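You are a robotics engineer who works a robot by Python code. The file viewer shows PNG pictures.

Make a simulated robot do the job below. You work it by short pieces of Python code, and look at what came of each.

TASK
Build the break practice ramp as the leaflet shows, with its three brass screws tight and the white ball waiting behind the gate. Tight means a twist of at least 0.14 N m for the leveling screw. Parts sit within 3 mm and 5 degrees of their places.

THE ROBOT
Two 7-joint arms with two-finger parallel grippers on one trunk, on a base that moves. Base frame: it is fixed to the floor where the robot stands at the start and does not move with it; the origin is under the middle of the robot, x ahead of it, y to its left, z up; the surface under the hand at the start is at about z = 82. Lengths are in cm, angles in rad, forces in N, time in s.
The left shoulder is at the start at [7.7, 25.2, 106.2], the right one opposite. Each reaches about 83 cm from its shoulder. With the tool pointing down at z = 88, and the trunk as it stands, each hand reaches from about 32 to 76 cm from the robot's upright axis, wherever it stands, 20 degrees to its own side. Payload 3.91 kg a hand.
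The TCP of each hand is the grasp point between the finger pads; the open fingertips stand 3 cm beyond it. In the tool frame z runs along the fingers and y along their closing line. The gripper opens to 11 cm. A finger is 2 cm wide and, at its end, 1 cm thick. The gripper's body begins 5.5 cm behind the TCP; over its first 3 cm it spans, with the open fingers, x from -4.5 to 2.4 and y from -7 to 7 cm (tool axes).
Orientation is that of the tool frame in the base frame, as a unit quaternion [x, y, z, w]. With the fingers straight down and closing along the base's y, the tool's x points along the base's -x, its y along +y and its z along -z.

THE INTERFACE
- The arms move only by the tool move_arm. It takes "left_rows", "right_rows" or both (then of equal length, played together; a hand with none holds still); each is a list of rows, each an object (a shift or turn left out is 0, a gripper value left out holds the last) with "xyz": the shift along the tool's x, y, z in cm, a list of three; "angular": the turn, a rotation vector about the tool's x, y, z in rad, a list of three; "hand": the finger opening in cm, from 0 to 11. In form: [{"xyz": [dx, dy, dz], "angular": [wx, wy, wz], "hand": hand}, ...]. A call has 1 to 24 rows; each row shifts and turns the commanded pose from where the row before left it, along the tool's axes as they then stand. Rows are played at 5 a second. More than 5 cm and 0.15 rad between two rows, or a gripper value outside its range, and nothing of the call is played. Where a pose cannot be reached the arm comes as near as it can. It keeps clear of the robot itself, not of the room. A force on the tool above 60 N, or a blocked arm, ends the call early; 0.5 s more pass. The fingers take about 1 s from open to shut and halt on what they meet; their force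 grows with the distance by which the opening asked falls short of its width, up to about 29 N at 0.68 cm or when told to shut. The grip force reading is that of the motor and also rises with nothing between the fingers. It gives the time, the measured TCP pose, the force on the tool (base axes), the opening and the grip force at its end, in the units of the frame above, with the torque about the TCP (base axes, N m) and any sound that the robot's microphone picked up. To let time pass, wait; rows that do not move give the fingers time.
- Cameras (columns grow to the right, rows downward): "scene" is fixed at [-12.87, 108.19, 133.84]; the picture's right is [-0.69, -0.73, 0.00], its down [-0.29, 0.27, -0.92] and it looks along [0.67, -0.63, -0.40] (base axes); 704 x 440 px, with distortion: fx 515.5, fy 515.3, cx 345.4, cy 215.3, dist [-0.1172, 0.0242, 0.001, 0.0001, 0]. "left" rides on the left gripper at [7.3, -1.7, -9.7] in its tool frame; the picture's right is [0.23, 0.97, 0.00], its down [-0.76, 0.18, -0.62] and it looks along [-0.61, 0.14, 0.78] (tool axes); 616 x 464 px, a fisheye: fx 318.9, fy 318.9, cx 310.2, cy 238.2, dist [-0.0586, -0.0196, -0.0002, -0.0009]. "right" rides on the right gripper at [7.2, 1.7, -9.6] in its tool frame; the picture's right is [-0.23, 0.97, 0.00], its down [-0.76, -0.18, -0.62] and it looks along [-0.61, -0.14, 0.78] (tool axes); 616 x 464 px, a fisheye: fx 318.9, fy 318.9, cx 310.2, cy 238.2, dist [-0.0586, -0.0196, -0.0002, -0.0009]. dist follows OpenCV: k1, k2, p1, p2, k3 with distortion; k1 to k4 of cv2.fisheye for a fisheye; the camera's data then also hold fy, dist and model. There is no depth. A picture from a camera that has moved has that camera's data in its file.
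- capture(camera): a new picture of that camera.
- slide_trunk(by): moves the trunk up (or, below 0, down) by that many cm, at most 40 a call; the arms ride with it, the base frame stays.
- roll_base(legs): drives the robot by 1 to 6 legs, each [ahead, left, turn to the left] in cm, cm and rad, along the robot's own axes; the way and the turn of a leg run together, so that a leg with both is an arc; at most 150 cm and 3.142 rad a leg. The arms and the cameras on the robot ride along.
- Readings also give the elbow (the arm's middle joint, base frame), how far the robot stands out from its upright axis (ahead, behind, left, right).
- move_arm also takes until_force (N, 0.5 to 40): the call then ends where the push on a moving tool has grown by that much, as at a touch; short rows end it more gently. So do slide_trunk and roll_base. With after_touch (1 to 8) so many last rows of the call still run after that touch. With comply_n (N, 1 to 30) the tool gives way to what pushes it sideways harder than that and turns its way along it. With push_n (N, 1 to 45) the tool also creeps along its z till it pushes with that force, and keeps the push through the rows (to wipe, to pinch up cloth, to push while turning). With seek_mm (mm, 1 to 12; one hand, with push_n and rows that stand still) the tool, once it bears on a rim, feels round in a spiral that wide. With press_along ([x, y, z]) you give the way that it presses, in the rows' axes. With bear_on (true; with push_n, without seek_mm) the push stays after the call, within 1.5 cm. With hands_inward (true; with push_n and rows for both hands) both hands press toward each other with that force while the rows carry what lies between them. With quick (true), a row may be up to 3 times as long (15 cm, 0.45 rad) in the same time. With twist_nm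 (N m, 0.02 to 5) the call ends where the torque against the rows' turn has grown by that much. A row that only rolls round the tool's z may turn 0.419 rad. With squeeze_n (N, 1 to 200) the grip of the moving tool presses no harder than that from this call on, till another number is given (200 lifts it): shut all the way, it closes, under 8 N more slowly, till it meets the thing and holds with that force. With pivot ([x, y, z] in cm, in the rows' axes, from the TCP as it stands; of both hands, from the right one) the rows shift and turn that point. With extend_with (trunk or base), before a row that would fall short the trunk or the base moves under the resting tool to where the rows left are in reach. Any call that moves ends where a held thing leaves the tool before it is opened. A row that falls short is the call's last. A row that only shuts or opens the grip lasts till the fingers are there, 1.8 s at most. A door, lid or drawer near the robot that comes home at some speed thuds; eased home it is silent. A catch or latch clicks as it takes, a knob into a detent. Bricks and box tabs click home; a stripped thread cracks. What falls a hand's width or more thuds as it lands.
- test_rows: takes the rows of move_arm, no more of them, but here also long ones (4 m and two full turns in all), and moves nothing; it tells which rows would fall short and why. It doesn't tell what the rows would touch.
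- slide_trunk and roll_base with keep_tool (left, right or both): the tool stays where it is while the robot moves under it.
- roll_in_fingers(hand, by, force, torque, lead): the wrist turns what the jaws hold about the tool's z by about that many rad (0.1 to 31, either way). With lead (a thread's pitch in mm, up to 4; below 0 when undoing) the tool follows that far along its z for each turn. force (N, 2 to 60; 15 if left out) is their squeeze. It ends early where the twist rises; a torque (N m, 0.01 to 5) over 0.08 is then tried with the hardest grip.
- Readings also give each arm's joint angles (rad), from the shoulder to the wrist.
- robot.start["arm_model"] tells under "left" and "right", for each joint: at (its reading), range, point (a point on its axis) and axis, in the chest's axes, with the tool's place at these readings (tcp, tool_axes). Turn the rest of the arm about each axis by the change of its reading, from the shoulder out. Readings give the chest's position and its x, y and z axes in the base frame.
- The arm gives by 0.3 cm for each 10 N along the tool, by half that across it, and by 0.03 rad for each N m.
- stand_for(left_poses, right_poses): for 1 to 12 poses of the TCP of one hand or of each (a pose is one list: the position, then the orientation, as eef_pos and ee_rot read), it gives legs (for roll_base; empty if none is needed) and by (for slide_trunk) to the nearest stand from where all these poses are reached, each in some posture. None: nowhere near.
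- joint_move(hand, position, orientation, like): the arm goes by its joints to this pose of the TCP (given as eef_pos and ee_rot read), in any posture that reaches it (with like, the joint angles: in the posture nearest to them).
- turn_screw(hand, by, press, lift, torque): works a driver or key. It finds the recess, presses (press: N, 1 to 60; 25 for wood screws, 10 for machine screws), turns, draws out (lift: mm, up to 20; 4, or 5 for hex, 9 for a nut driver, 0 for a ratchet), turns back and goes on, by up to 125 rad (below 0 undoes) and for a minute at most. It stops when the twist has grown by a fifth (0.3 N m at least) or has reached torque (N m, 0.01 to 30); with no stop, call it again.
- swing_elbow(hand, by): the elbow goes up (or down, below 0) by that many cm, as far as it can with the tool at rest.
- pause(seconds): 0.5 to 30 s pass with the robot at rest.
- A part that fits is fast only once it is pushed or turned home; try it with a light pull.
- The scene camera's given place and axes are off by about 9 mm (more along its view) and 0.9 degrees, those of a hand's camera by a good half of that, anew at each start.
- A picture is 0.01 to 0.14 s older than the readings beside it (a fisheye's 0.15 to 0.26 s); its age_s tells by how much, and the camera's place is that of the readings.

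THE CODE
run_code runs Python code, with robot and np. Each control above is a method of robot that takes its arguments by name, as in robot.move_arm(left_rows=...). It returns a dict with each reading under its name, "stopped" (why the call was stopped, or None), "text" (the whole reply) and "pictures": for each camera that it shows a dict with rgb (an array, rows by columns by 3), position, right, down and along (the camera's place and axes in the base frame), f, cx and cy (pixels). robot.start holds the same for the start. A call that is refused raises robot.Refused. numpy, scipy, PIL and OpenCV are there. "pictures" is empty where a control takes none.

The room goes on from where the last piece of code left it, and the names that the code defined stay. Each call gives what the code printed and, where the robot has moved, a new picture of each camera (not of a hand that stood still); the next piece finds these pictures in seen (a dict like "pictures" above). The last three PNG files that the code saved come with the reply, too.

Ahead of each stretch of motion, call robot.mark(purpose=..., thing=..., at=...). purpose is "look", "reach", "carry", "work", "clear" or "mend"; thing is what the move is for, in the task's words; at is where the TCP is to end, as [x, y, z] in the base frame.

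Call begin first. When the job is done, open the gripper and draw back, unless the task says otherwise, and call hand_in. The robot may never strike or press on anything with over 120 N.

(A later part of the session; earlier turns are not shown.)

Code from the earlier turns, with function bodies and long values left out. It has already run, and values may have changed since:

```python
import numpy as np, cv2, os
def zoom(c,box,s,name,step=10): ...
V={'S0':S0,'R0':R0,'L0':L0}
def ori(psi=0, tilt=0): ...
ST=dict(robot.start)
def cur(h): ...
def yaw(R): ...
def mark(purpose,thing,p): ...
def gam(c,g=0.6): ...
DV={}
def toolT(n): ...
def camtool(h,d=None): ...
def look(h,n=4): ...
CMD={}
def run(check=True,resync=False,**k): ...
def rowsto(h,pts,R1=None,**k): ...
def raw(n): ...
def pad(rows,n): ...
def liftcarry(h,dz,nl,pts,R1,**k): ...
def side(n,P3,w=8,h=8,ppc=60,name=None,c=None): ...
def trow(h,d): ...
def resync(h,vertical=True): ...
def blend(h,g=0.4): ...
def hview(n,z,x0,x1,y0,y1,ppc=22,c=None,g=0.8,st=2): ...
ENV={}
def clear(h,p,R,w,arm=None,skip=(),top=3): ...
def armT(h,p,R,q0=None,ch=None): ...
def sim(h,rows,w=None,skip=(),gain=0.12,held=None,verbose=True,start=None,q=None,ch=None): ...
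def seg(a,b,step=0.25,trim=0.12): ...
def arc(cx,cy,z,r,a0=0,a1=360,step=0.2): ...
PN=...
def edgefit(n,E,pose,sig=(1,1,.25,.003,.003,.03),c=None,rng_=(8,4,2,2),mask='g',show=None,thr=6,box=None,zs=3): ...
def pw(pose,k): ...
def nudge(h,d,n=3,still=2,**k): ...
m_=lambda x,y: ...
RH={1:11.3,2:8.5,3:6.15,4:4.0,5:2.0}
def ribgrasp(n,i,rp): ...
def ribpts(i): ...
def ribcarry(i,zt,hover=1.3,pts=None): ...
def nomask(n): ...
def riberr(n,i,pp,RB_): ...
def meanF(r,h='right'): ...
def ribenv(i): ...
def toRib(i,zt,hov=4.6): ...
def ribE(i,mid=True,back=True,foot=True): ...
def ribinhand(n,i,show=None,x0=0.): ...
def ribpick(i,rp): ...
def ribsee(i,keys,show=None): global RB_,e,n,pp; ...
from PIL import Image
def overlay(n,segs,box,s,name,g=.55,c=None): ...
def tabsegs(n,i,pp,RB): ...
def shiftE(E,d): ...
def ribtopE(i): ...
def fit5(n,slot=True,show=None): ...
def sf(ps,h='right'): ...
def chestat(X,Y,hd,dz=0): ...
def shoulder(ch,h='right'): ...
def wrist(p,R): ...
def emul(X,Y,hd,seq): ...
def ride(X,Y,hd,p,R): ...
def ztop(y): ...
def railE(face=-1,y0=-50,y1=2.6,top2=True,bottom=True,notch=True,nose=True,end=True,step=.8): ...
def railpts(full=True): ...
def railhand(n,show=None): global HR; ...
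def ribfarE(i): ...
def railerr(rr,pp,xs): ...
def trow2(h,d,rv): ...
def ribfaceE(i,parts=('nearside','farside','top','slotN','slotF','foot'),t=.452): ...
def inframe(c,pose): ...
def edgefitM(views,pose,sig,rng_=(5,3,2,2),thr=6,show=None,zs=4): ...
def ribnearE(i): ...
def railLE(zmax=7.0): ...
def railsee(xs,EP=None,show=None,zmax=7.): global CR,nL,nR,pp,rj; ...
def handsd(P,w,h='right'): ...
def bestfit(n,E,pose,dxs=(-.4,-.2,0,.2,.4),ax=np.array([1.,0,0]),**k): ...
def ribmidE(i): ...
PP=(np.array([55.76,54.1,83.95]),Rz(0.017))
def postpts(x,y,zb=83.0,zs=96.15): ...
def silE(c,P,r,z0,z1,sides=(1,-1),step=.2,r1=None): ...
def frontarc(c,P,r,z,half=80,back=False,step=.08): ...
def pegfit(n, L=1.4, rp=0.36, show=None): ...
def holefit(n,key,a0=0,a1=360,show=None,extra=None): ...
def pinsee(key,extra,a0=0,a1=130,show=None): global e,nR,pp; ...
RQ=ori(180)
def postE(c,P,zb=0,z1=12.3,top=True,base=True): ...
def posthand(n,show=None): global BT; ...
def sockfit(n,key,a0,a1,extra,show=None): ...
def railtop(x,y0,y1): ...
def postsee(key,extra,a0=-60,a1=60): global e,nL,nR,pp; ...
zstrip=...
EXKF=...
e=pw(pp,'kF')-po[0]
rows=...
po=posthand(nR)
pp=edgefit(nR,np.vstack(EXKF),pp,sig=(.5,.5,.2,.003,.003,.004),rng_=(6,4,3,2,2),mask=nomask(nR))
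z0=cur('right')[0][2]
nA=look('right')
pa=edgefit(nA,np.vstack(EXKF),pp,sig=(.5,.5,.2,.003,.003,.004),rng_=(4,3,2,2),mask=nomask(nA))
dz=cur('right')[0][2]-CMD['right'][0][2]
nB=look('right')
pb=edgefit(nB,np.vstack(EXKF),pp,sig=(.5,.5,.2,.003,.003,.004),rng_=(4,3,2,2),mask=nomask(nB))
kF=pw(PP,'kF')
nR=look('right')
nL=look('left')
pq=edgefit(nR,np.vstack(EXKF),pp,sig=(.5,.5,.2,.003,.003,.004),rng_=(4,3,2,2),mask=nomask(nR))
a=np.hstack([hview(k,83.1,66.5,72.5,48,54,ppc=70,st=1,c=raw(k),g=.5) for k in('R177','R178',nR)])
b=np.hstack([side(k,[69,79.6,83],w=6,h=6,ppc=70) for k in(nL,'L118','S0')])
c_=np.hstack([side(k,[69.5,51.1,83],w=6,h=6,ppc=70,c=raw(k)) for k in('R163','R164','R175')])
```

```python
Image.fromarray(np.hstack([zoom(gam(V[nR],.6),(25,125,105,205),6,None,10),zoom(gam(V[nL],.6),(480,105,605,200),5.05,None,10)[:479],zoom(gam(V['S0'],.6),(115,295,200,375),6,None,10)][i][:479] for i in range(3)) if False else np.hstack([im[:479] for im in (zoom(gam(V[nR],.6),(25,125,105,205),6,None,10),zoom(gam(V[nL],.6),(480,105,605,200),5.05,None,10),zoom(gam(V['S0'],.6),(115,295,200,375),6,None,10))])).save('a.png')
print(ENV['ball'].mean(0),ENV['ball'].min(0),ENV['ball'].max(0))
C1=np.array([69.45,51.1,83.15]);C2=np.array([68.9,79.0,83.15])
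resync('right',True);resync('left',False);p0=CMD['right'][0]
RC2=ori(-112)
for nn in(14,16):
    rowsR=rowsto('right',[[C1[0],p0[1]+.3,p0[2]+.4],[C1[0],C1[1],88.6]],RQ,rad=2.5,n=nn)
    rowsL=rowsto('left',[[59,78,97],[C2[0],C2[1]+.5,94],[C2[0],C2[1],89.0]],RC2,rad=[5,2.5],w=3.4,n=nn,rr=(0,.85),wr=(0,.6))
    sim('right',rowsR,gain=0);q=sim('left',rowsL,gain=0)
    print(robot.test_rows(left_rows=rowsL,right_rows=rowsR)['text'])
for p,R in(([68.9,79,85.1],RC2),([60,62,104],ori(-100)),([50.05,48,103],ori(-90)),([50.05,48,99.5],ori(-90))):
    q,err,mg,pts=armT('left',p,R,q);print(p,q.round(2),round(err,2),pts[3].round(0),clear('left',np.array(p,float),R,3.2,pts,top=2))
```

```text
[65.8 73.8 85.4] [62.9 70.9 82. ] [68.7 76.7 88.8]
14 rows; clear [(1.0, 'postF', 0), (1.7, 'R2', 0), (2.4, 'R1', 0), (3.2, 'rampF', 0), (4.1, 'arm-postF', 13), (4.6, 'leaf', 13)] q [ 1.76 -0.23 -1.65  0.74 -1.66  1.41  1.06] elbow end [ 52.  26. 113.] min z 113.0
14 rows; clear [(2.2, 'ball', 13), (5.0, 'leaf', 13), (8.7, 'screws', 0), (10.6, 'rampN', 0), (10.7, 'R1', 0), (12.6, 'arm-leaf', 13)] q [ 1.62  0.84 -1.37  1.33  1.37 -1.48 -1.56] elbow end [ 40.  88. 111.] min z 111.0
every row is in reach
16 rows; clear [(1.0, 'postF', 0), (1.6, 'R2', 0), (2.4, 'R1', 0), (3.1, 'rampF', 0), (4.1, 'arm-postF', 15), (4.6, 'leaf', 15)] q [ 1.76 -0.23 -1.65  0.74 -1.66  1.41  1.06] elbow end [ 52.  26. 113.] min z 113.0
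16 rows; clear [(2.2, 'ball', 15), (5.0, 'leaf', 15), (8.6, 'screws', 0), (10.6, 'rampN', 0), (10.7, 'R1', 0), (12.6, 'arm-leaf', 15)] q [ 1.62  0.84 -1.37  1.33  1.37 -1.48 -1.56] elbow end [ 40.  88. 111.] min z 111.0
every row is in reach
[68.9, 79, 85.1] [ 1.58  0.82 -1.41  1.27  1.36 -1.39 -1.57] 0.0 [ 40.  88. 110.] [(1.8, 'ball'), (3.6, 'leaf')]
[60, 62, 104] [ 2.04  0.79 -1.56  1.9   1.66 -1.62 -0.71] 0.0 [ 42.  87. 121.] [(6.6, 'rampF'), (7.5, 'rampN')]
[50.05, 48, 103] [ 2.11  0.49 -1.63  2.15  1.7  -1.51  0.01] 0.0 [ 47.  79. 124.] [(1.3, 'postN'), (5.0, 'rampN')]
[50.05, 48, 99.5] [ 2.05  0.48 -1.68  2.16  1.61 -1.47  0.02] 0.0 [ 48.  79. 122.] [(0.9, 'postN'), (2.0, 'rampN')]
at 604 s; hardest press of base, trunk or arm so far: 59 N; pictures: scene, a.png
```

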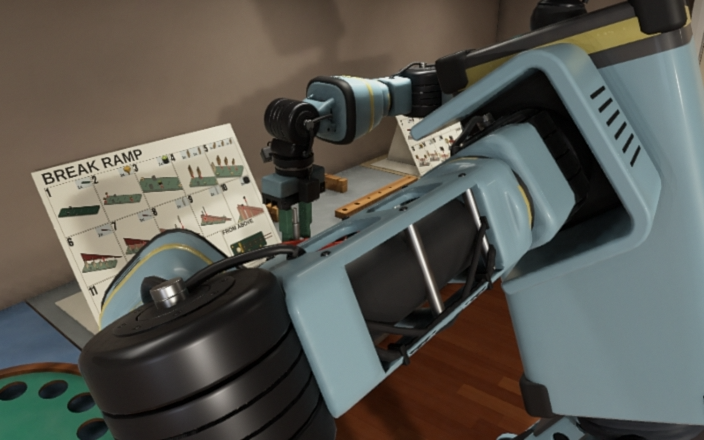

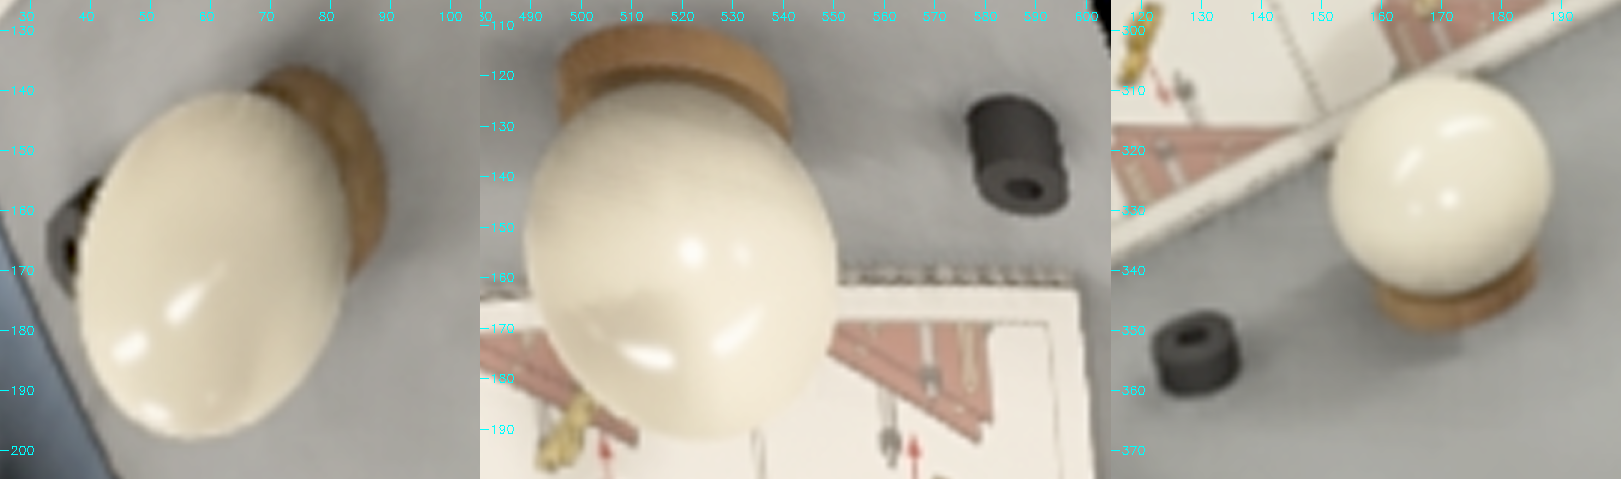

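```python
RG=ori(-95.4);G0=np.array([69.95,28.1,82.8])
nn=17
rowsR=rowsto('right',[[69.5,p0[1]-.3,p0[2]+.5],[70,33,95.5],[G0[0],G0[1],90.3]],RG,rad=[3,3.5],n=nn,rr=(.22,.9),w=3.2)
rowsL=rowsto('left',[[59,78,97],[C2[0],C2[1]+.5,94],[C2[0],C2[1],89.0]],RC2,rad=[5,2.5],w=3.4,n=nn,rr=(0,.85),wr=(0,.6))
sim('right',rowsR,gain=0);q=sim('left',rowsL,gain=0)
for psi in(-70,-90,-110):
    q2=q
    for p in([69.5,51.1,95],[69.5,51.1,85.1]):
        q2,err,mg,pts=armT('left',p,ori(psi),q2)
    print(psi,q2.round(2),round(err,2),pts[3].round(0),clear('left',np.array(p,float),ori(psi),3.2,pts,top=4))
mark('reach','collar 2 (left hand) and gate (right hand)',[C2[0],C2[1],85.1])
run(right_rows=rowsR+[{}]*3,left_rows=rowsL+[{}]*3)
nR=look('right');nL=look('left');print(nR,nL)
```

```text
over the step limit
17 rows; clear [(0.9, 'postF', 0), (1.8, 'R2', 0), (2.3, 'gate', 16), (2.6, 'R1', 0), (3.4, 'rampF', 0), (5.9, 'socks', 0)] q [ 1.82  0.48 -1.66  1.48 -1.67  1.41 -0.39] elbow end [ 53.   3. 115.] min z 115.0
17 rows; clear [(2.2, 'ball', 16), (5.0, 'leaf', 16), (8.6, 'screws', 0), (10.5, 'rampN', 0), (10.6, 'R1', 0), (12.6, 'arm-leaf', 16)] q [ 1.62  0.84 -1.37  1.33  1.37 -1.48 -1.56] elbow end [ 40.  88. 111.] min z 111.0
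-70 [ 1.67  0.31 -1.58  1.28  1.35 -1.41 -0.3 ] 0.0 [ 49.  73. 110.] [(2.2, 'postF'), (2.9, 'arm-postF'), (3.0, 'leaf'), (3.9, 'socks')]
-90 [ 1.67  0.31 -1.59  1.28  1.35 -1.4  -0.65] 0.0 [ 49.  73. 110.] [(1.6, 'postF'), (2.9, 'arm-postF'), (3.2, 'leaf'), (3.7, 'socks')]
-110 [ 1.67  0.31 -1.59  1.28  1.35 -1.4  -1.  ] 0.0 [ 49.  73. 110.] [(0.6, 'postF'), (2.9, 'arm-postF'), (3.0, 'leaf'), (3.6, 'socks')]
t 608.0 stopped: None
  left T [68.77 79.1  89.07] yaw -112.1 z [ 0.002  0.001 -1.   ] F [-0.9 -0.6 -0.7] M [0.03 0.01 0.01] w 3.36 g 0.2 q [ 1.61  0.85 -1.35  1.34  1.36 -1.48 -1.55] el [ 40.  88. 111.]
  right T [70.02 28.12 90.16] yaw -95.4 z [ 0.  0. -1.] F [-0.5  0.2  0.7] M [0.01 0.02 0.01] w 3.19 g 0.1 q [ 1.81  0.49 -1.66  1.48 -1.68  1.41 -0.39] el [ 53.   3. 114.]
  | left joints allow a turn about the tool's z of: [1.396, -4.538]
  | right joints allow a turn about the tool's z of: [3.316, -2.618]
  | hardest press of base, trunk or arm so far: 59 N
  | stops so far: 1
  seen [69.94 27.94 89.97] cmd [69.95 28.1  90.3 ] d [-0.01 -0.16 -0.33] eef d [ 0.07  0.02 -0.14] rot d [-0.0018  0.0006 -0.0016]
  seen [68.64 79.1  88.94] cmd [68.9 79.  89. ] d [-0.26  0.1  -0.06] eef d [-0.13  0.1   0.07] rot d [ 0.0026 -0.0002  0.0004]
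R183 L184
at 608 s; hardest press of base, trunk or arm so far: 59 N; pictures: scene, right, left
```

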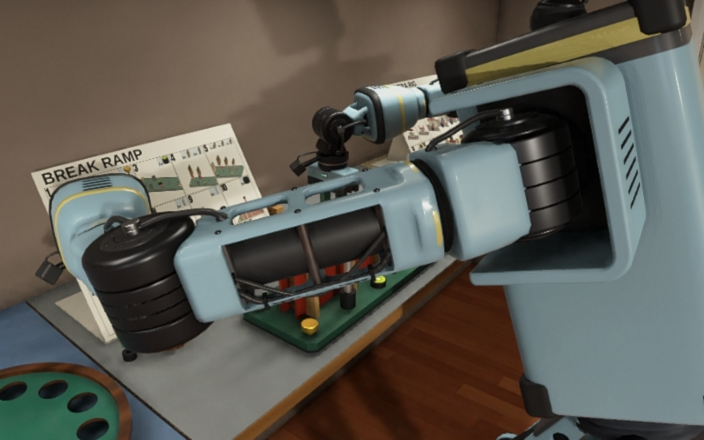

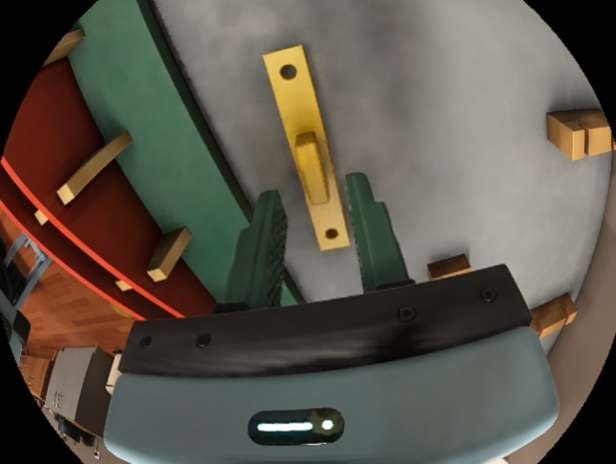

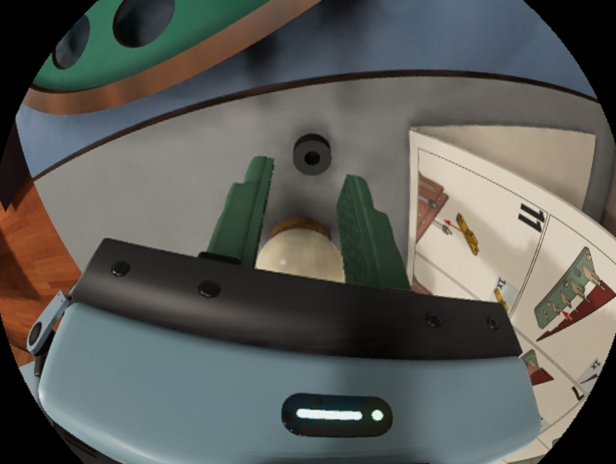

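```python
def collarE(c,P,base=True,outer=True,sil=False):
    E=[arc(0,0,0,.42,0,360,.06)]
    if outer:E.append(frontarc(c,P,1.05,0,half=85,back=True,step=.1))
    if base:E.append(frontarc(c,P,1.05,-1.2,half=75,step=.1))
    return np.vstack(E)
c=raw(nL);cf=edgefit(nL,collarE(c,C2),(C2,np.eye(3)),sig=(.8,.8,.1,.001,.001,1e-4),rng_=(10,6,3,2,2),mask=nomask(nL),show='a.png',zs=10,thr=3)
p,R=toolT(nL);print('collar top in tool',(R.T@(cf[0]-p)).round(2))
def fing(w):
    return [(np.vstack([seg([x,s*w/2,3.0],[x,s*w/2,-3],.3) for x in(1,-1)]+[seg([1,s*w/2,3.0],[-1,s*w/2,3.0],.15),seg([1,s*w/2,3.0],[1,s*(w/2+1),3.0],.15)]),(255,0,0)) for s in(1,-1)]
a=overlay(nL,fing(ST['left_gripper_width']),(220,130,400,290),4,None,c=camtool('left'))
b=overlay(nR,fing(ST['right_gripper_width']),(230,150,410,310),4,None,c=camtool('right'))
Image.fromarray(np.hstack([a,b])).save('b.png')
```

```text
fit L184 n 101 med 0.23 in 1.00 o [68.97 79.2  83.34] rot [ 0. -0.  0.] sd [0.009 0.031 0.07 ] [0.001  0.001  0.0001]
collar top in tool [0.2  0.27 5.6 ]
at 608 s; hardest press of base, trunk or arm so far: 59 N; pictures: a.png, b.png
```

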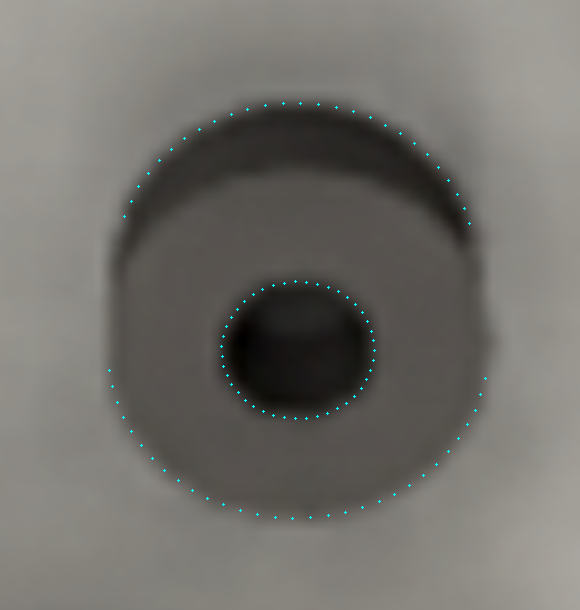

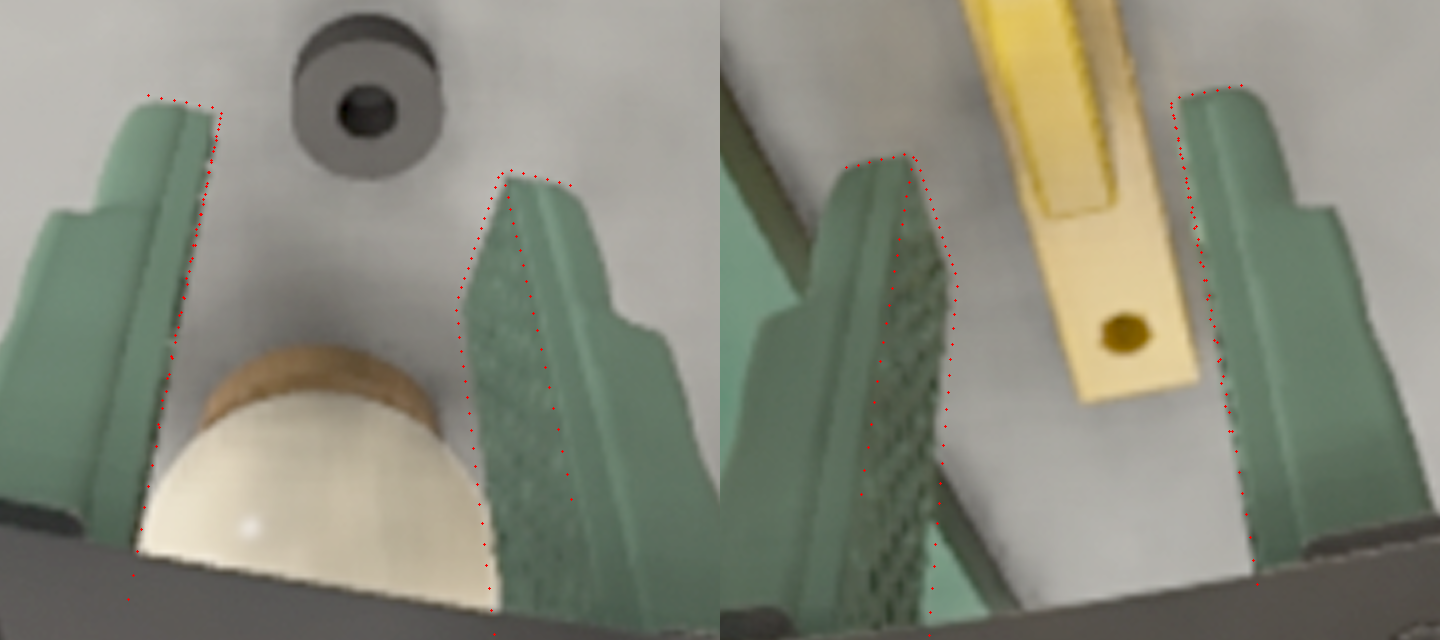

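```python
d=np.array([cf[0][0]-0.03,cf[0][1]-0.07,85.2])-p-R[:,0]*0.05;p0=CMD['left'][0];tg=p0+d*[.75,.75,1]
rows=rowsto('left',[[tg[0],tg[1],p0[2]-1.2],tg],None,v=0.9,rad=.8,w=3.1)
r=run(left_rows=rows+[{},{}],until_force=4,check=False)
nL=look('left');p,R=toolT(nL);c=raw(nL)
cf=edgefit(nL,collarE(c,C2),(cf[0]*[1,1,0]+[0,0,83.15],np.eye(3)),sig=(.8,.8,.3,.001,.001,1e-4),rng_=(10,6,3,2,2),mask=nomask(nL),show='a.png',zs=8,thr=3)
CB=R.T@(cf[0]-p);print('collar top in tool',CB.round(2))
```

```text
t 610.0 stopped: None
  left T [68.9  79.05 85.25] yaw -112.1 z [ 0.002  0.001 -1.   ] F [ 0.3  1.2 -0.2] M [0.03 0.03 0.01] w 3.05 g 0.0 q [ 1.57  0.82 -1.39  1.27  1.35 -1.4  -1.58] el [ 40.  88. 110.]
  | left joints allow a turn about the tool's z of: [1.396, -4.538]
  | hardest press of base, trunk or arm so far: 59 N
  | stops so far: 1
  seen [68.89 79.04 85.21] cmd [69.11 78.99 85.26] d [-0.22  0.05 -0.05] eef d [-0.21  0.07 -0.01] rot d [ 0.0022 -0.0003  0.0002]
fit L185 n 99 med 0.12 in 1.00 o [68.99 79.2  83.47] rot [-0.  0. -0.] sd [0.008 0.031 0.054] [0.001  0.001  0.0001]
collar top in tool [0.18 0.04 1.74]
at 610 s; hardest press of base, trunk or arm so far: 59 N; pictures: scene, left, a.png
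```

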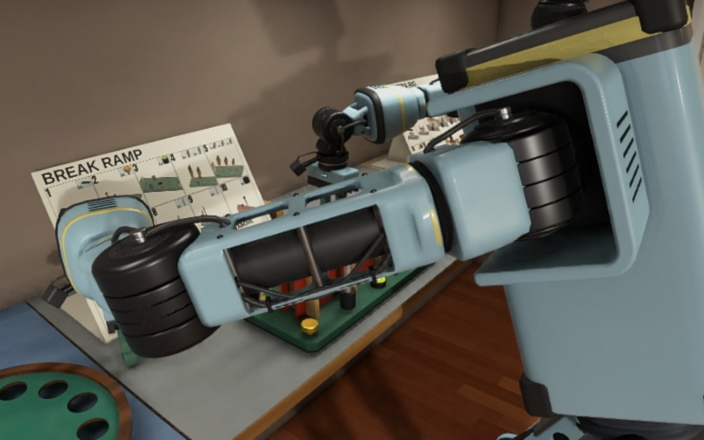

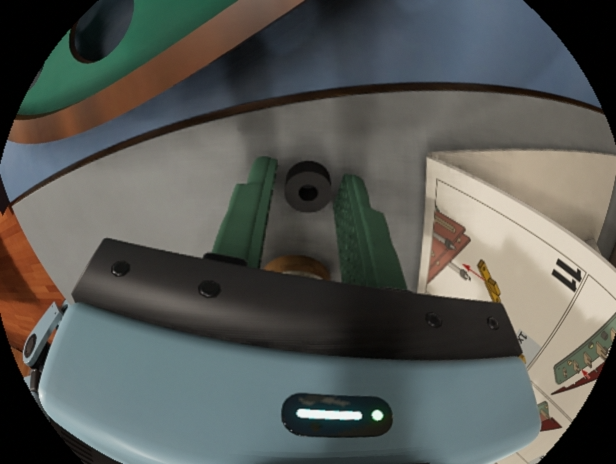

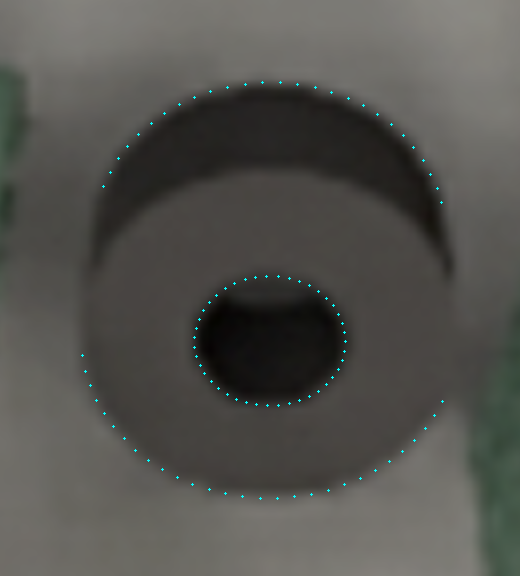

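```python
run(left_rows=[{'hand':0},{}],check=False)
nG=look('left');p,R=toolT(nG);c=raw(nG)
for rr_ in(1.05,1.075,1.1):
    E=np.vstack([arc(0,0,0,.42*rr_/1.05,0,360,.06),frontarc(c,C2,rr_,0,half=55,back=True,step=.1),frontarc(c,C2,rr_,-1.2,half=55,step=.1)])
    cf=edgefit(nG,E,(cf[0],np.eye(3)),sig=(.8,.8,.3,.001,.001,1e-4),rng_=(5,3,2,2),mask=nomask(nG),thr=3);print(rr_,(R.T@(cf[0]-p)).round(2))
Image.fromarray(zoom(gam(V[nG],.5),(265,140,355,230),8,None,10)).save('a.png')
```

```text
t 610.9 stopped: None
  left T [68.9  79.06 85.25] yaw -112.1 z [ 0.002  0.001 -1.   ] F [-0.2  0.7  0.5] M [0.   0.01 0.02] w 2.08 g 28.6 q [ 1.56  0.82 -1.39  1.27  1.35 -1.4  -1.57] el [ 40.  88. 110.]
  | left joints allow a turn about the tool's z of: [1.396, -4.538]
  | hardest press of base, trunk or arm so far: 59 N
  | stops so far: 1
  seen [68.89 79.04 85.2 ] cmd [69.11 78.99 85.26] d [-0.22  0.05 -0.06] eef d [-0.2   0.08 -0.01] rot d [ 0.0023 -0.0002  0.0003]
fit L186 n 83 med 0.12 in 1.00 o [68.92 79.23 83.48] rot [-0.  0. -0.] sd [0.009 0.035 0.062] [0.001  0.001  0.0001]
1.05 [ 0.19 -0.04  1.72]
fit L186 n 85 med 0.12 in 1.00 o [68.9  79.11 83.26] rot [-0.  0. -0.] sd [0.009 0.035 0.062] [0.001  0.001  0.0001]
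1.075 [ 0.06 -0.01  1.94]
fit L186 n 88 med 0.12 in 1.00 o [68.88 78.96 83.01] rot [0. 0. 0.] sd [0.009 0.035 0.062] [0.001  0.001  0.0001]
1.1 [-0.08  0.02  2.19]
at 611 s; hardest press of base, trunk or arm so far: 59 N; pictures: scene, left, a.png
```

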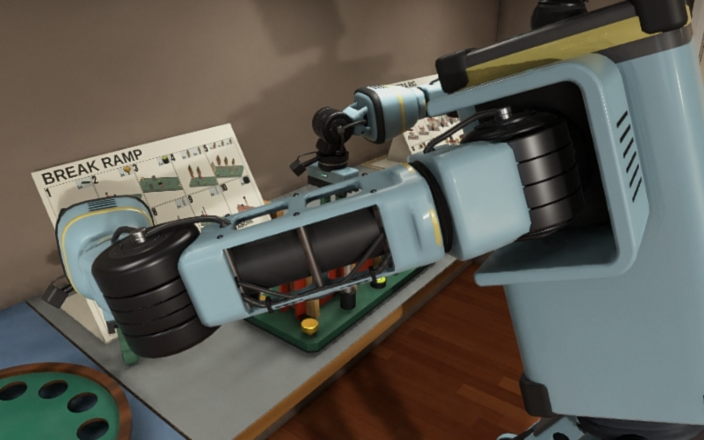

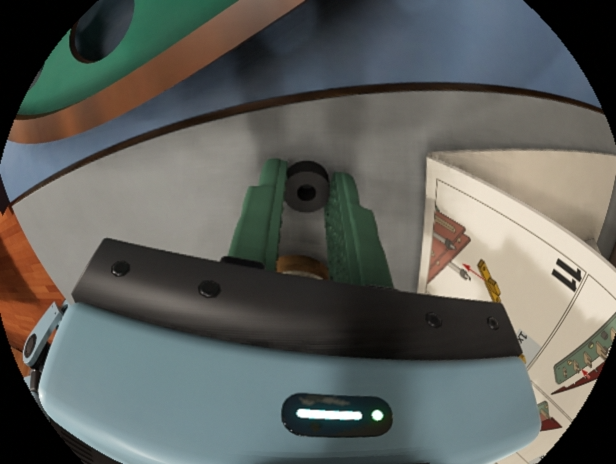

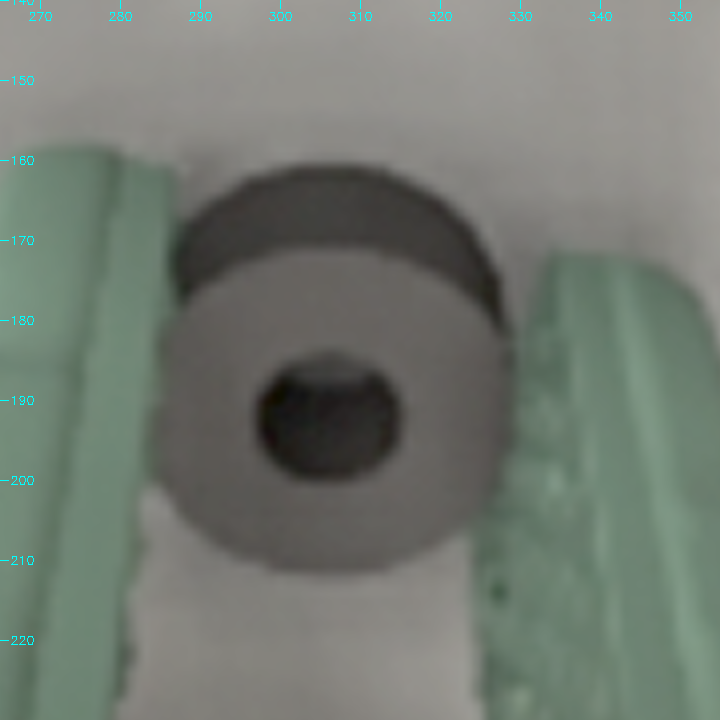

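```python
CB=np.array([0.03,0.0,2.0])
# shoulder and top of the far post over the plate, from the picture after letting go
c=inframe(raw('R181'),pq);Pk=np.array([5.8,-6,0.])
o=edgefit('R181',silE(c,Pk,.7,3.3,11.8,step=.3),(Pk,np.eye(3)),sig=(.05,.05,.001,.006,.006,1e-4),rng_=(4,3,2,2),mask=nomask('R181'),c=c,thr=3)
Image.fromarray(side('R181',o[0]+[0,0,13.5],w=3,h=6,ppc=120,c=c)).save('a.png')
blend('left',0.4);p0=CMD['left'][0];kN=pw(PP,'kN')
ph=np.array([kN[0],kN[1],99.45+2.2])-RC2@(CB+[0,0,1.2])
rows,ps=liftcarry('left',1.5,2,[[p0[0]-.5,p0[1]+.5,95],[54,63,106],[ph[0]+.3,ph[1]+2,ph[2]+1.2],ph],RC2,rad=[4,6,2],v=4.2)
sim('left',rows,gain=0,held=CB+np.array([[x,y,1.2] for x in(-1,1) for y in(-1,1)]))
mark('carry','collar 2',ph-[0,0,5.2]);run(left_rows=pad(rows,len(rows)+3))
nL=look('left');Image.fromarray(zoom(gam(V[nL],.5),(255,90,355,230),7,None,10)).save('b.png')
```

```text
fit R181 n 56 med 0.23 in 1.00 o [ 5.82 -6.03 -0.  ] rot [0.0035 0.0008 0.    ] sd [0.043 0.022 0.001] [0.0026 0.0051 0.0001]
16 rows; clear [(2.2, 'ball', 0), (2.4, 'held-postN', 15), (2.5, 'held-ball', 1), (2.5, 'postN', 15), (4.2, 'leaf', 0), (5.1, 'held-leaf', 0)] q [ 1.87  0.46 -1.33  2.14  1.63 -1.79 -0.35] elbow end [ 48.  78. 117.] min z 110.0
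t 614.7 stopped: None
  left T [ 50.05  47.98 104.93] yaw -112.1 z [ 0.002  0.001 -1.   ] F [-0.8  0.6 -0.1] M [0. 0. 0.] w 2.08 g 28.9 q [ 1.92  0.46 -1.38  2.14  1.65 -1.74 -0.35] el [ 48.  78. 119.]
  | left joints allow a turn about the tool's z of: [2.618, -3.316]
  | hardest press of base, trunk or arm so far: 59 N
  | stops so far: 1
  seen [ 50.02  47.85 104.62] cmd [ 50.05  47.97 104.85] d [-0.04 -0.12 -0.23] eef d [-0.    0.    0.08] rot d [ 0.0019  0.0015 -0.0005]
at 615 s; hardest press of base, trunk or arm so far: 59 N; pictures: scene, left, a.png, b.png
```

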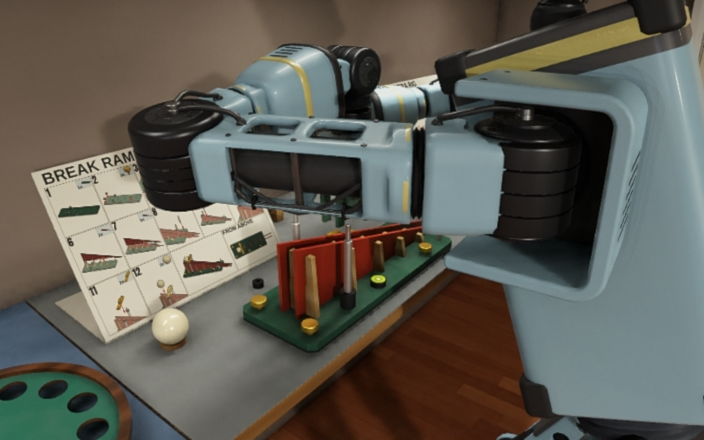

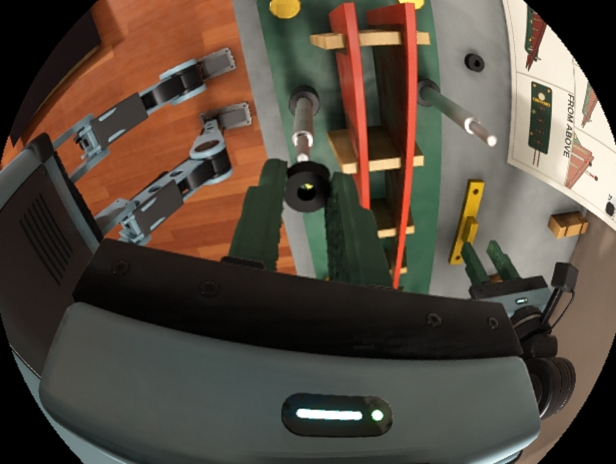

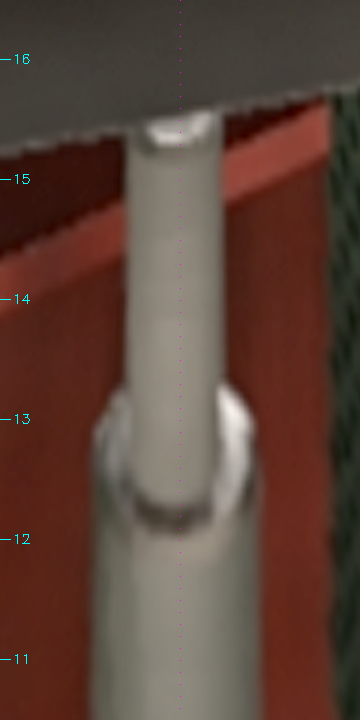

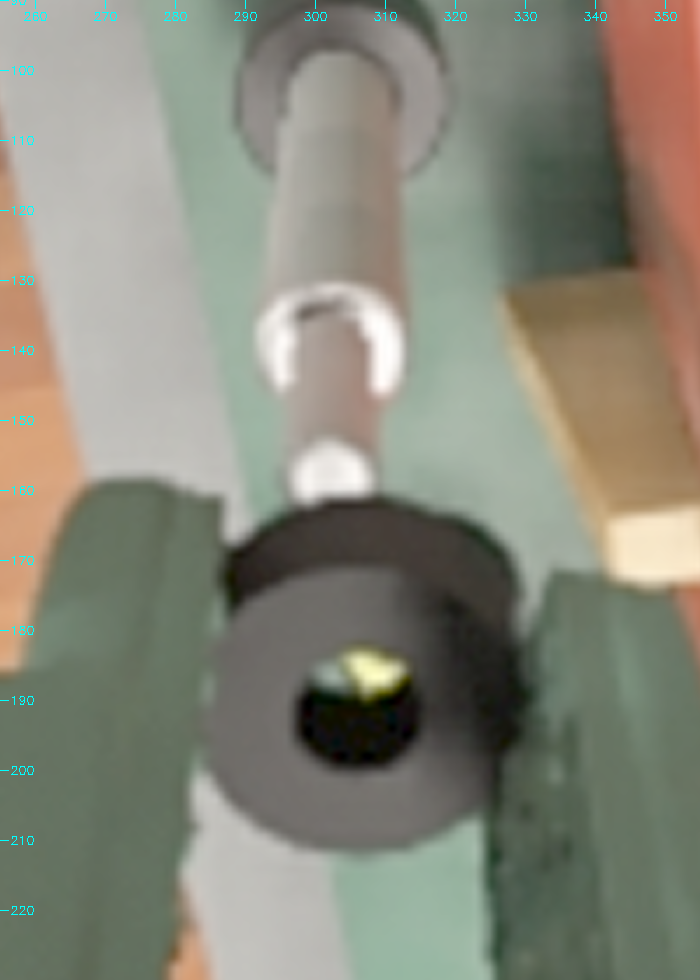

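```python
def ribtops(i,xs):
    return shiftE(np.vstack([seg([a,s*.452,RH[i]],[b,s*.452,RH[i]],.2) for s in(1,-1) for a,b in xs]),[0,PN['s%d'%i][1],0])
EXLN=np.vstack([seg([-8.5,1,0],[-8.5,-10,0],.6),railtop(-1.8,2.3,-12),railtop(1.8,2.3,-24),ribtops(1,[(-3.38,-2.3),(-1.2,1.2),(2.4,3.38)]),ribtops(2,[(-1.0,1.2),(2.4,3.38)]),seg([8.5,2,0],[8.5,-5,0],.8),seg([8.5,-12,0],[8.5,-28,0],.8),arc(-5.8,-6,3,1.38,-20,200,.15)])
def posttop(n,key,pp,show=None,top=True,z0=4):
    c=inframe(raw(n),pp);P=np.array([PN[key][0],PN[key][1],0.])
    E=[silE(c,P,.7,z0,12.3,step=.3),frontarc(c,P,.69,12.55,half=80,step=.07)]
    if top:E+=[silE(c,P,.395,13.9,15.3,step=.15),frontarc(c,P,.38,15.55,half=80,step=.05)]
    o=edgefit(n,np.vstack(E),(P,np.eye(3)),sig=(.06,.06,.001,.01,.01,1e-4),rng_=(4,3,2,2),mask=nomask(n),c=c,thr=3,show=show,zs=9)
    return pp[0]+pp[1]@(o[0]+o[1]@[0,0,15.6])
def collarsee(key,EX,show=False,top=True,z0=4):
    global nL,pp,e,CB
    nL=look('left');p,R=toolT(nL);c=raw(nL)
    E=np.vstack([arc(0,0,0,.432,0,360,.06),frontarc(c,p,1.08,0,half=55,back=True,step=.1),frontarc(c,p,1.08,-1.2,half=55,step=.1)])
    cf=edgefit(nL,E,(p+R@CB,R@ori(yaw(R)).T),sig=(.2,.2,.02,.003,.003,1e-4),rng_=(3,2,2),mask=nomask(nL),thr=3);CB=R.T@(cf[0]-p)
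    pp=edgefit(nL,EX,PP,sig=(.5,.5,.2,.003,.003,.004),rng_=(6,4,3,2,2),mask=nomask(nL),show='a.png' if show else None,zs=3)
    tp=posttop(nL,key,pp,'b.png' if show else None,top,z0);e=tp-(p+R@(CB+[0,0,1.2]));print('CB',CB.round(2),'post top',tp.round(2),'post top - collar bottom',e.round(2));return e
collarsee('kN',EXLN,True)
```

```text
fit L188 n 85 med 0.13 in 0.87 o [ 50.03  47.88 102.62] rot [ 0.0014  0.0015 -0.    ] sd [0.008 0.013 0.019] [0.003  0.003  0.0001]
fit L188 n 269 med 0.14 in 0.88 o [55.42 54.17 83.75] rot [-0.0004  0.0045  0.0175] sd [0.015 0.027 0.04 ] [0.0023 0.0012 0.0011]
fit L188 n 120 med 0.27 in 0.76 o [-5.81 -5.98 -0.  ] rot [ 0.0029  0.0012 -0.    ] sd [0.026 0.049 0.001] [0.0036 0.0023 0.0001]
CB [0.03 0.   2.  ] post top [49.8  48.05 99.38] post top - collar bottom [-0.22  0.17 -2.04]
at 615 s; hardest press of base, trunk or arm so far: 59 N; pictures: a.png, b.png
```

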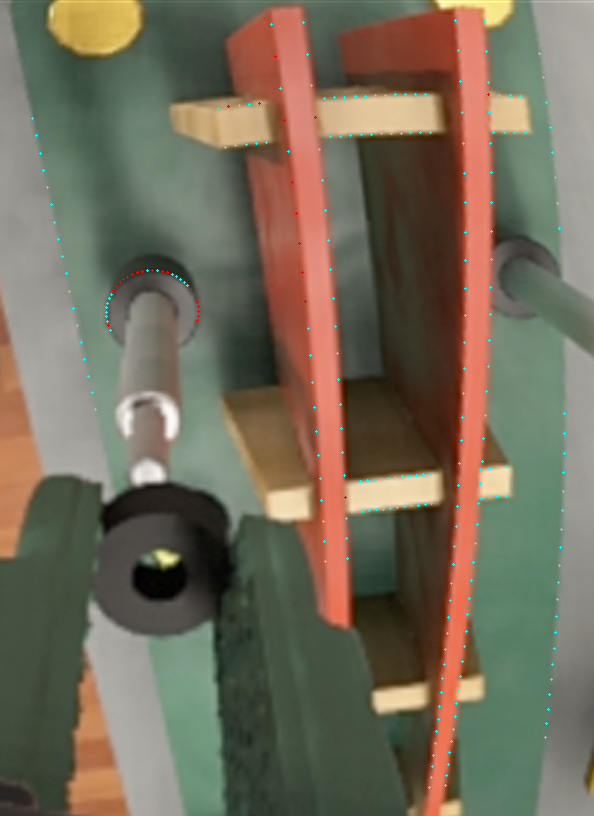

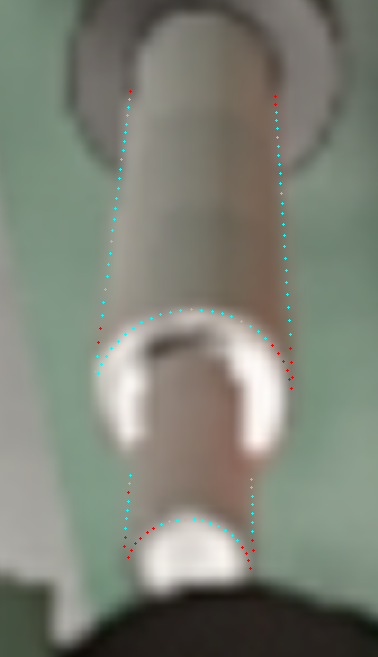

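```python
nudge('left',[-0.17,0.13,-1.7]);collarsee('kN',EXLN,True,top=False)
```

```text
t 615.8 stopped: None
  left T [ 50.12  48.15 103.14] yaw -112.1 z [ 0.002  0.001 -1.   ] F [ 0.   0.2 -0.7] M [ 0.02 -0.01 -0.04] w 2.08 g 29.0 q [ 1.89  0.48 -1.4   2.15  1.61 -1.72 -0.35] el [ 48.  79. 118.]
  | left joints allow a turn about the tool's z of: [2.618, -3.316]
  | hardest press of base, trunk or arm so far: 59 N
  | stops so far: 1
  seen [ 50.08  48.08 103.01] cmd [ 49.88  48.1  103.15] d [ 0.2  -0.03 -0.14] eef d [ 0.24  0.05 -0.01] rot d [ 0.0008 -0.     -0.0001]
fit L189 n 85 med 0.13 in 0.93 o [ 50.09  48.1  101.01] rot [ 0.0006  0.0002 -0.    ] sd [0.008 0.013 0.019] [0.003  0.003  0.0001]
fit L189 n 269 med 0.24 in 0.88 o [55.58 54.13 83.83] rot [-0.0001  0.0031  0.018 ] sd [0.015 0.026 0.037] [0.0022 0.0012 0.0011]
fit L189 n 81 med 0.25 in 0.84 o [-5.79 -6.01 -0.  ] rot [ 0.001  -0.0024 -0.    ] sd [0.027 0.052 0.001] [0.0042 0.0029 0.0001]
CB [0.02 0.   2.  ] post top [49.92 48.   99.45] post top - collar bottom [-0.17 -0.1  -0.36]
at 616 s; hardest press of base, trunk or arm so far: 59 N; pictures: scene, left, a.png, b.png
```

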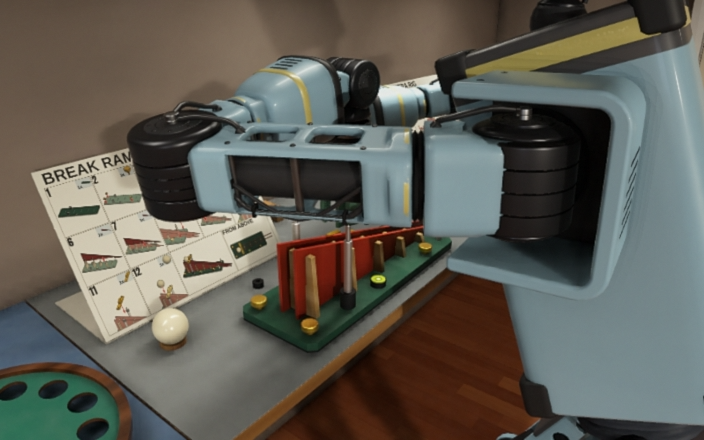

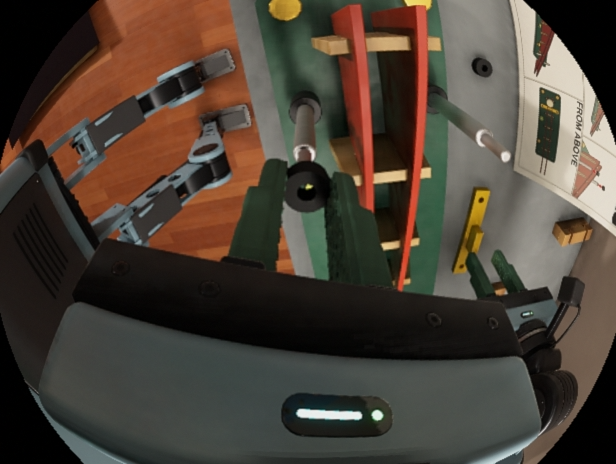

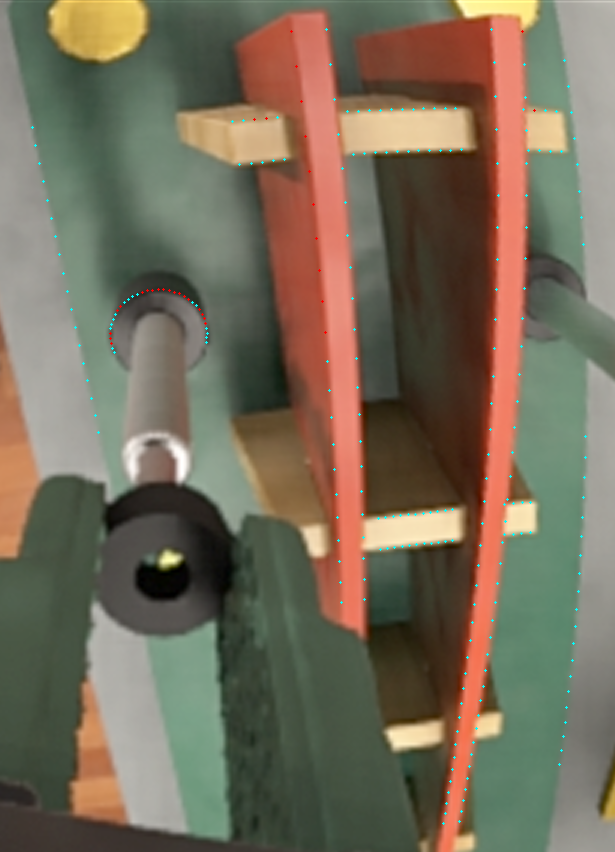

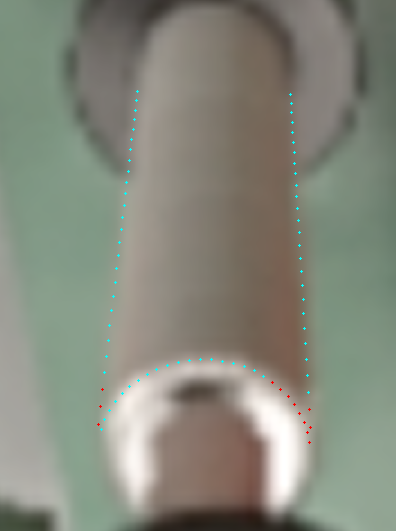

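```python
nudge('left',[-0.13,-0.06,-0.15],n=2);collarsee('kN',EXLN,False,top=False)
def collaron(e):
    z0=cur('left')[0][2]
    rows=[trow('left',[0.5*e[0],0.5*e[1],-0.06])]+[trow('left',[0,0,-0.14])]*3+[trow('left',[0,0,-0.25])]*14
    r=run(left_rows=rows,until_force=7,check=False);print('travel',z0-cur('left')[0][2])
    n=look('left');Image.fromarray(zoom(gam(V[n],.5),(255,110,355,250),7,None,10)).save('b.png')
if np.hypot(e[0],e[1])<0.1:collaron(e)
```

```text
t 616.7 stopped: None
  left T [ 50.08  48.24 102.89] yaw -112.1 z [ 0.002  0.001 -1.   ] F [-0.6 -0.   0. ] M [-0.01  0.01  0.  ] w 2.08 g 29.2 q [ 1.89  0.48 -1.4   2.16  1.61 -1.72 -0.35] el [ 48.  79. 118.]
  | left joints allow a turn about the tool's z of: [2.618, -3.316]
  | hardest press of base, trunk or arm so far: 59 N
  | stops so far: 1
  seen [ 49.96  48.32 102.98] cmd [ 49.75  48.04 103.  ] d [ 0.21  0.27 -0.02] eef d [ 0.33  0.19 -0.11] rot d [0.0009 0.0003 0.0004]
fit L190 n 85 med 0.13 in 0.94 o [ 49.97  48.33 100.97] rot [ 0.0007  0.0005 -0.    ] sd [0.008 0.013 0.019] [0.003  0.003  0.0001]
fit L190 n 268 med 0.23 in 0.87 o [55.53 54.29 83.92] rot [-0.0003  0.0033  0.019 ] sd [0.015 0.027 0.037] [0.0022 0.0012 0.0011]
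fit L190 n 81 med 0.23 in 0.81 o [-5.77 -6.    0.  ] rot [ 0.0012 -0.0036 -0.    ] sd [0.028 0.052 0.001] [0.0042 0.003  0.0001]
CB [0.02 0.   2.  ] post top [49.87 48.16 99.54] post top - collar bottom [-0.1  -0.17 -0.24]
at 617 s; hardest press of base, trunk or arm so far: 59 N; pictures: scene
```

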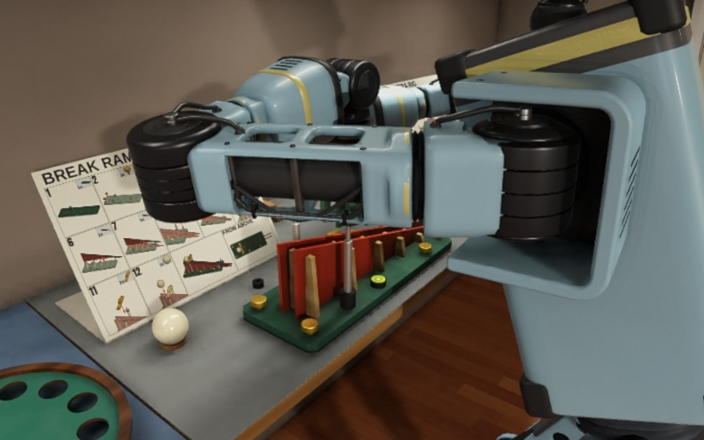

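```python
nudge('left',[-0.10,-0.16,-0.05],n=2);collarsee('kN',EXLN,False,top=False)
if np.hypot(e[0],e[1])<0.12:collaron(e)
```

```text
t 617.6 stopped: None
  left T [ 49.83  48.04 103.  ] yaw -112.0 z [ 0.002  0.001 -1.   ] F [-0.6 -0.3 -0.6] M [-0.   -0.01 -0.01] w 2.08 g 28.4 q [ 1.89  0.47 -1.41  2.16  1.61 -1.72 -0.34] el [ 48.  79. 117.]
  | left joints allow a turn about the tool's z of: [2.618, -3.316]
  | hardest press of base, trunk or arm so far: 59 N
  | stops so far: 1
  seen [ 49.73  47.75 102.89] cmd [ 49.65  47.88 102.95] d [ 0.08 -0.14 -0.06] eef d [0.18 0.16 0.05] rot d [ 0.0014 -0.0001  0.0006]
fit L191 n 85 med 0.13 in 0.96 o [ 49.74  47.77 100.89] rot [ 0.001   0.0001 -0.    ] sd [0.008 0.013 0.019] [0.003  0.003  0.0001]
fit L191 n 267 med 0.24 in 0.86 o [55.41 53.99 83.91] rot [-0.0011  0.0036  0.019 ] sd [0.015 0.027 0.038] [0.0022 0.0012 0.0011]
fit L191 n 81 med 0.25 in 0.84 o [-5.78 -6.    0.  ] rot [ 0.0017 -0.0034 -0.    ] sd [0.028 0.052 0.001] [0.0042 0.003  0.0001]
CB [0.02 0.   2.01] post top [49.75 47.87 99.53] post top - collar bottom [ 0.01  0.1  -0.15]
t 621.5 stopped: stopped in row 17 (left hand): the force on the tool changed by as much as was asked; the commanded pose now lies on the row's line, as far along as the tool got
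  left T [50.01 47.91 99.87] yaw -112.1 z [ 0.002  0.001 -1.   ] F [ 0.5 -0.9  0.5] M [-0.01  0.02 -0.01] w 2.08 g 28.9 q [ 1.83  0.48 -1.45  2.16  1.52 -1.68 -0.35] el [ 48.  78. 116.]
  | left joints allow a turn about the tool's z of: [2.618, -3.316]
  | hardest press of base, trunk or arm so far: 59 N
  | stops so far: 1
  | stopped in row 17 (left hand): the force on the tool changed by as much as was asked; the commanded pose now lies on the row's line, as far along as the tool got
  seen [49.84 47.9  99.73] cmd [49.66 47.94 98.97] d [ 0.18 -0.04  0.76] eef d [ 0.36 -0.02  0.9 ] rot d [ 0.0019  0.0007 -0.0004]
travel 3.1299999999999955
at 622 s; hardest press of base, trunk or arm so far: 59 N; pictures: scene, left, b.png
```

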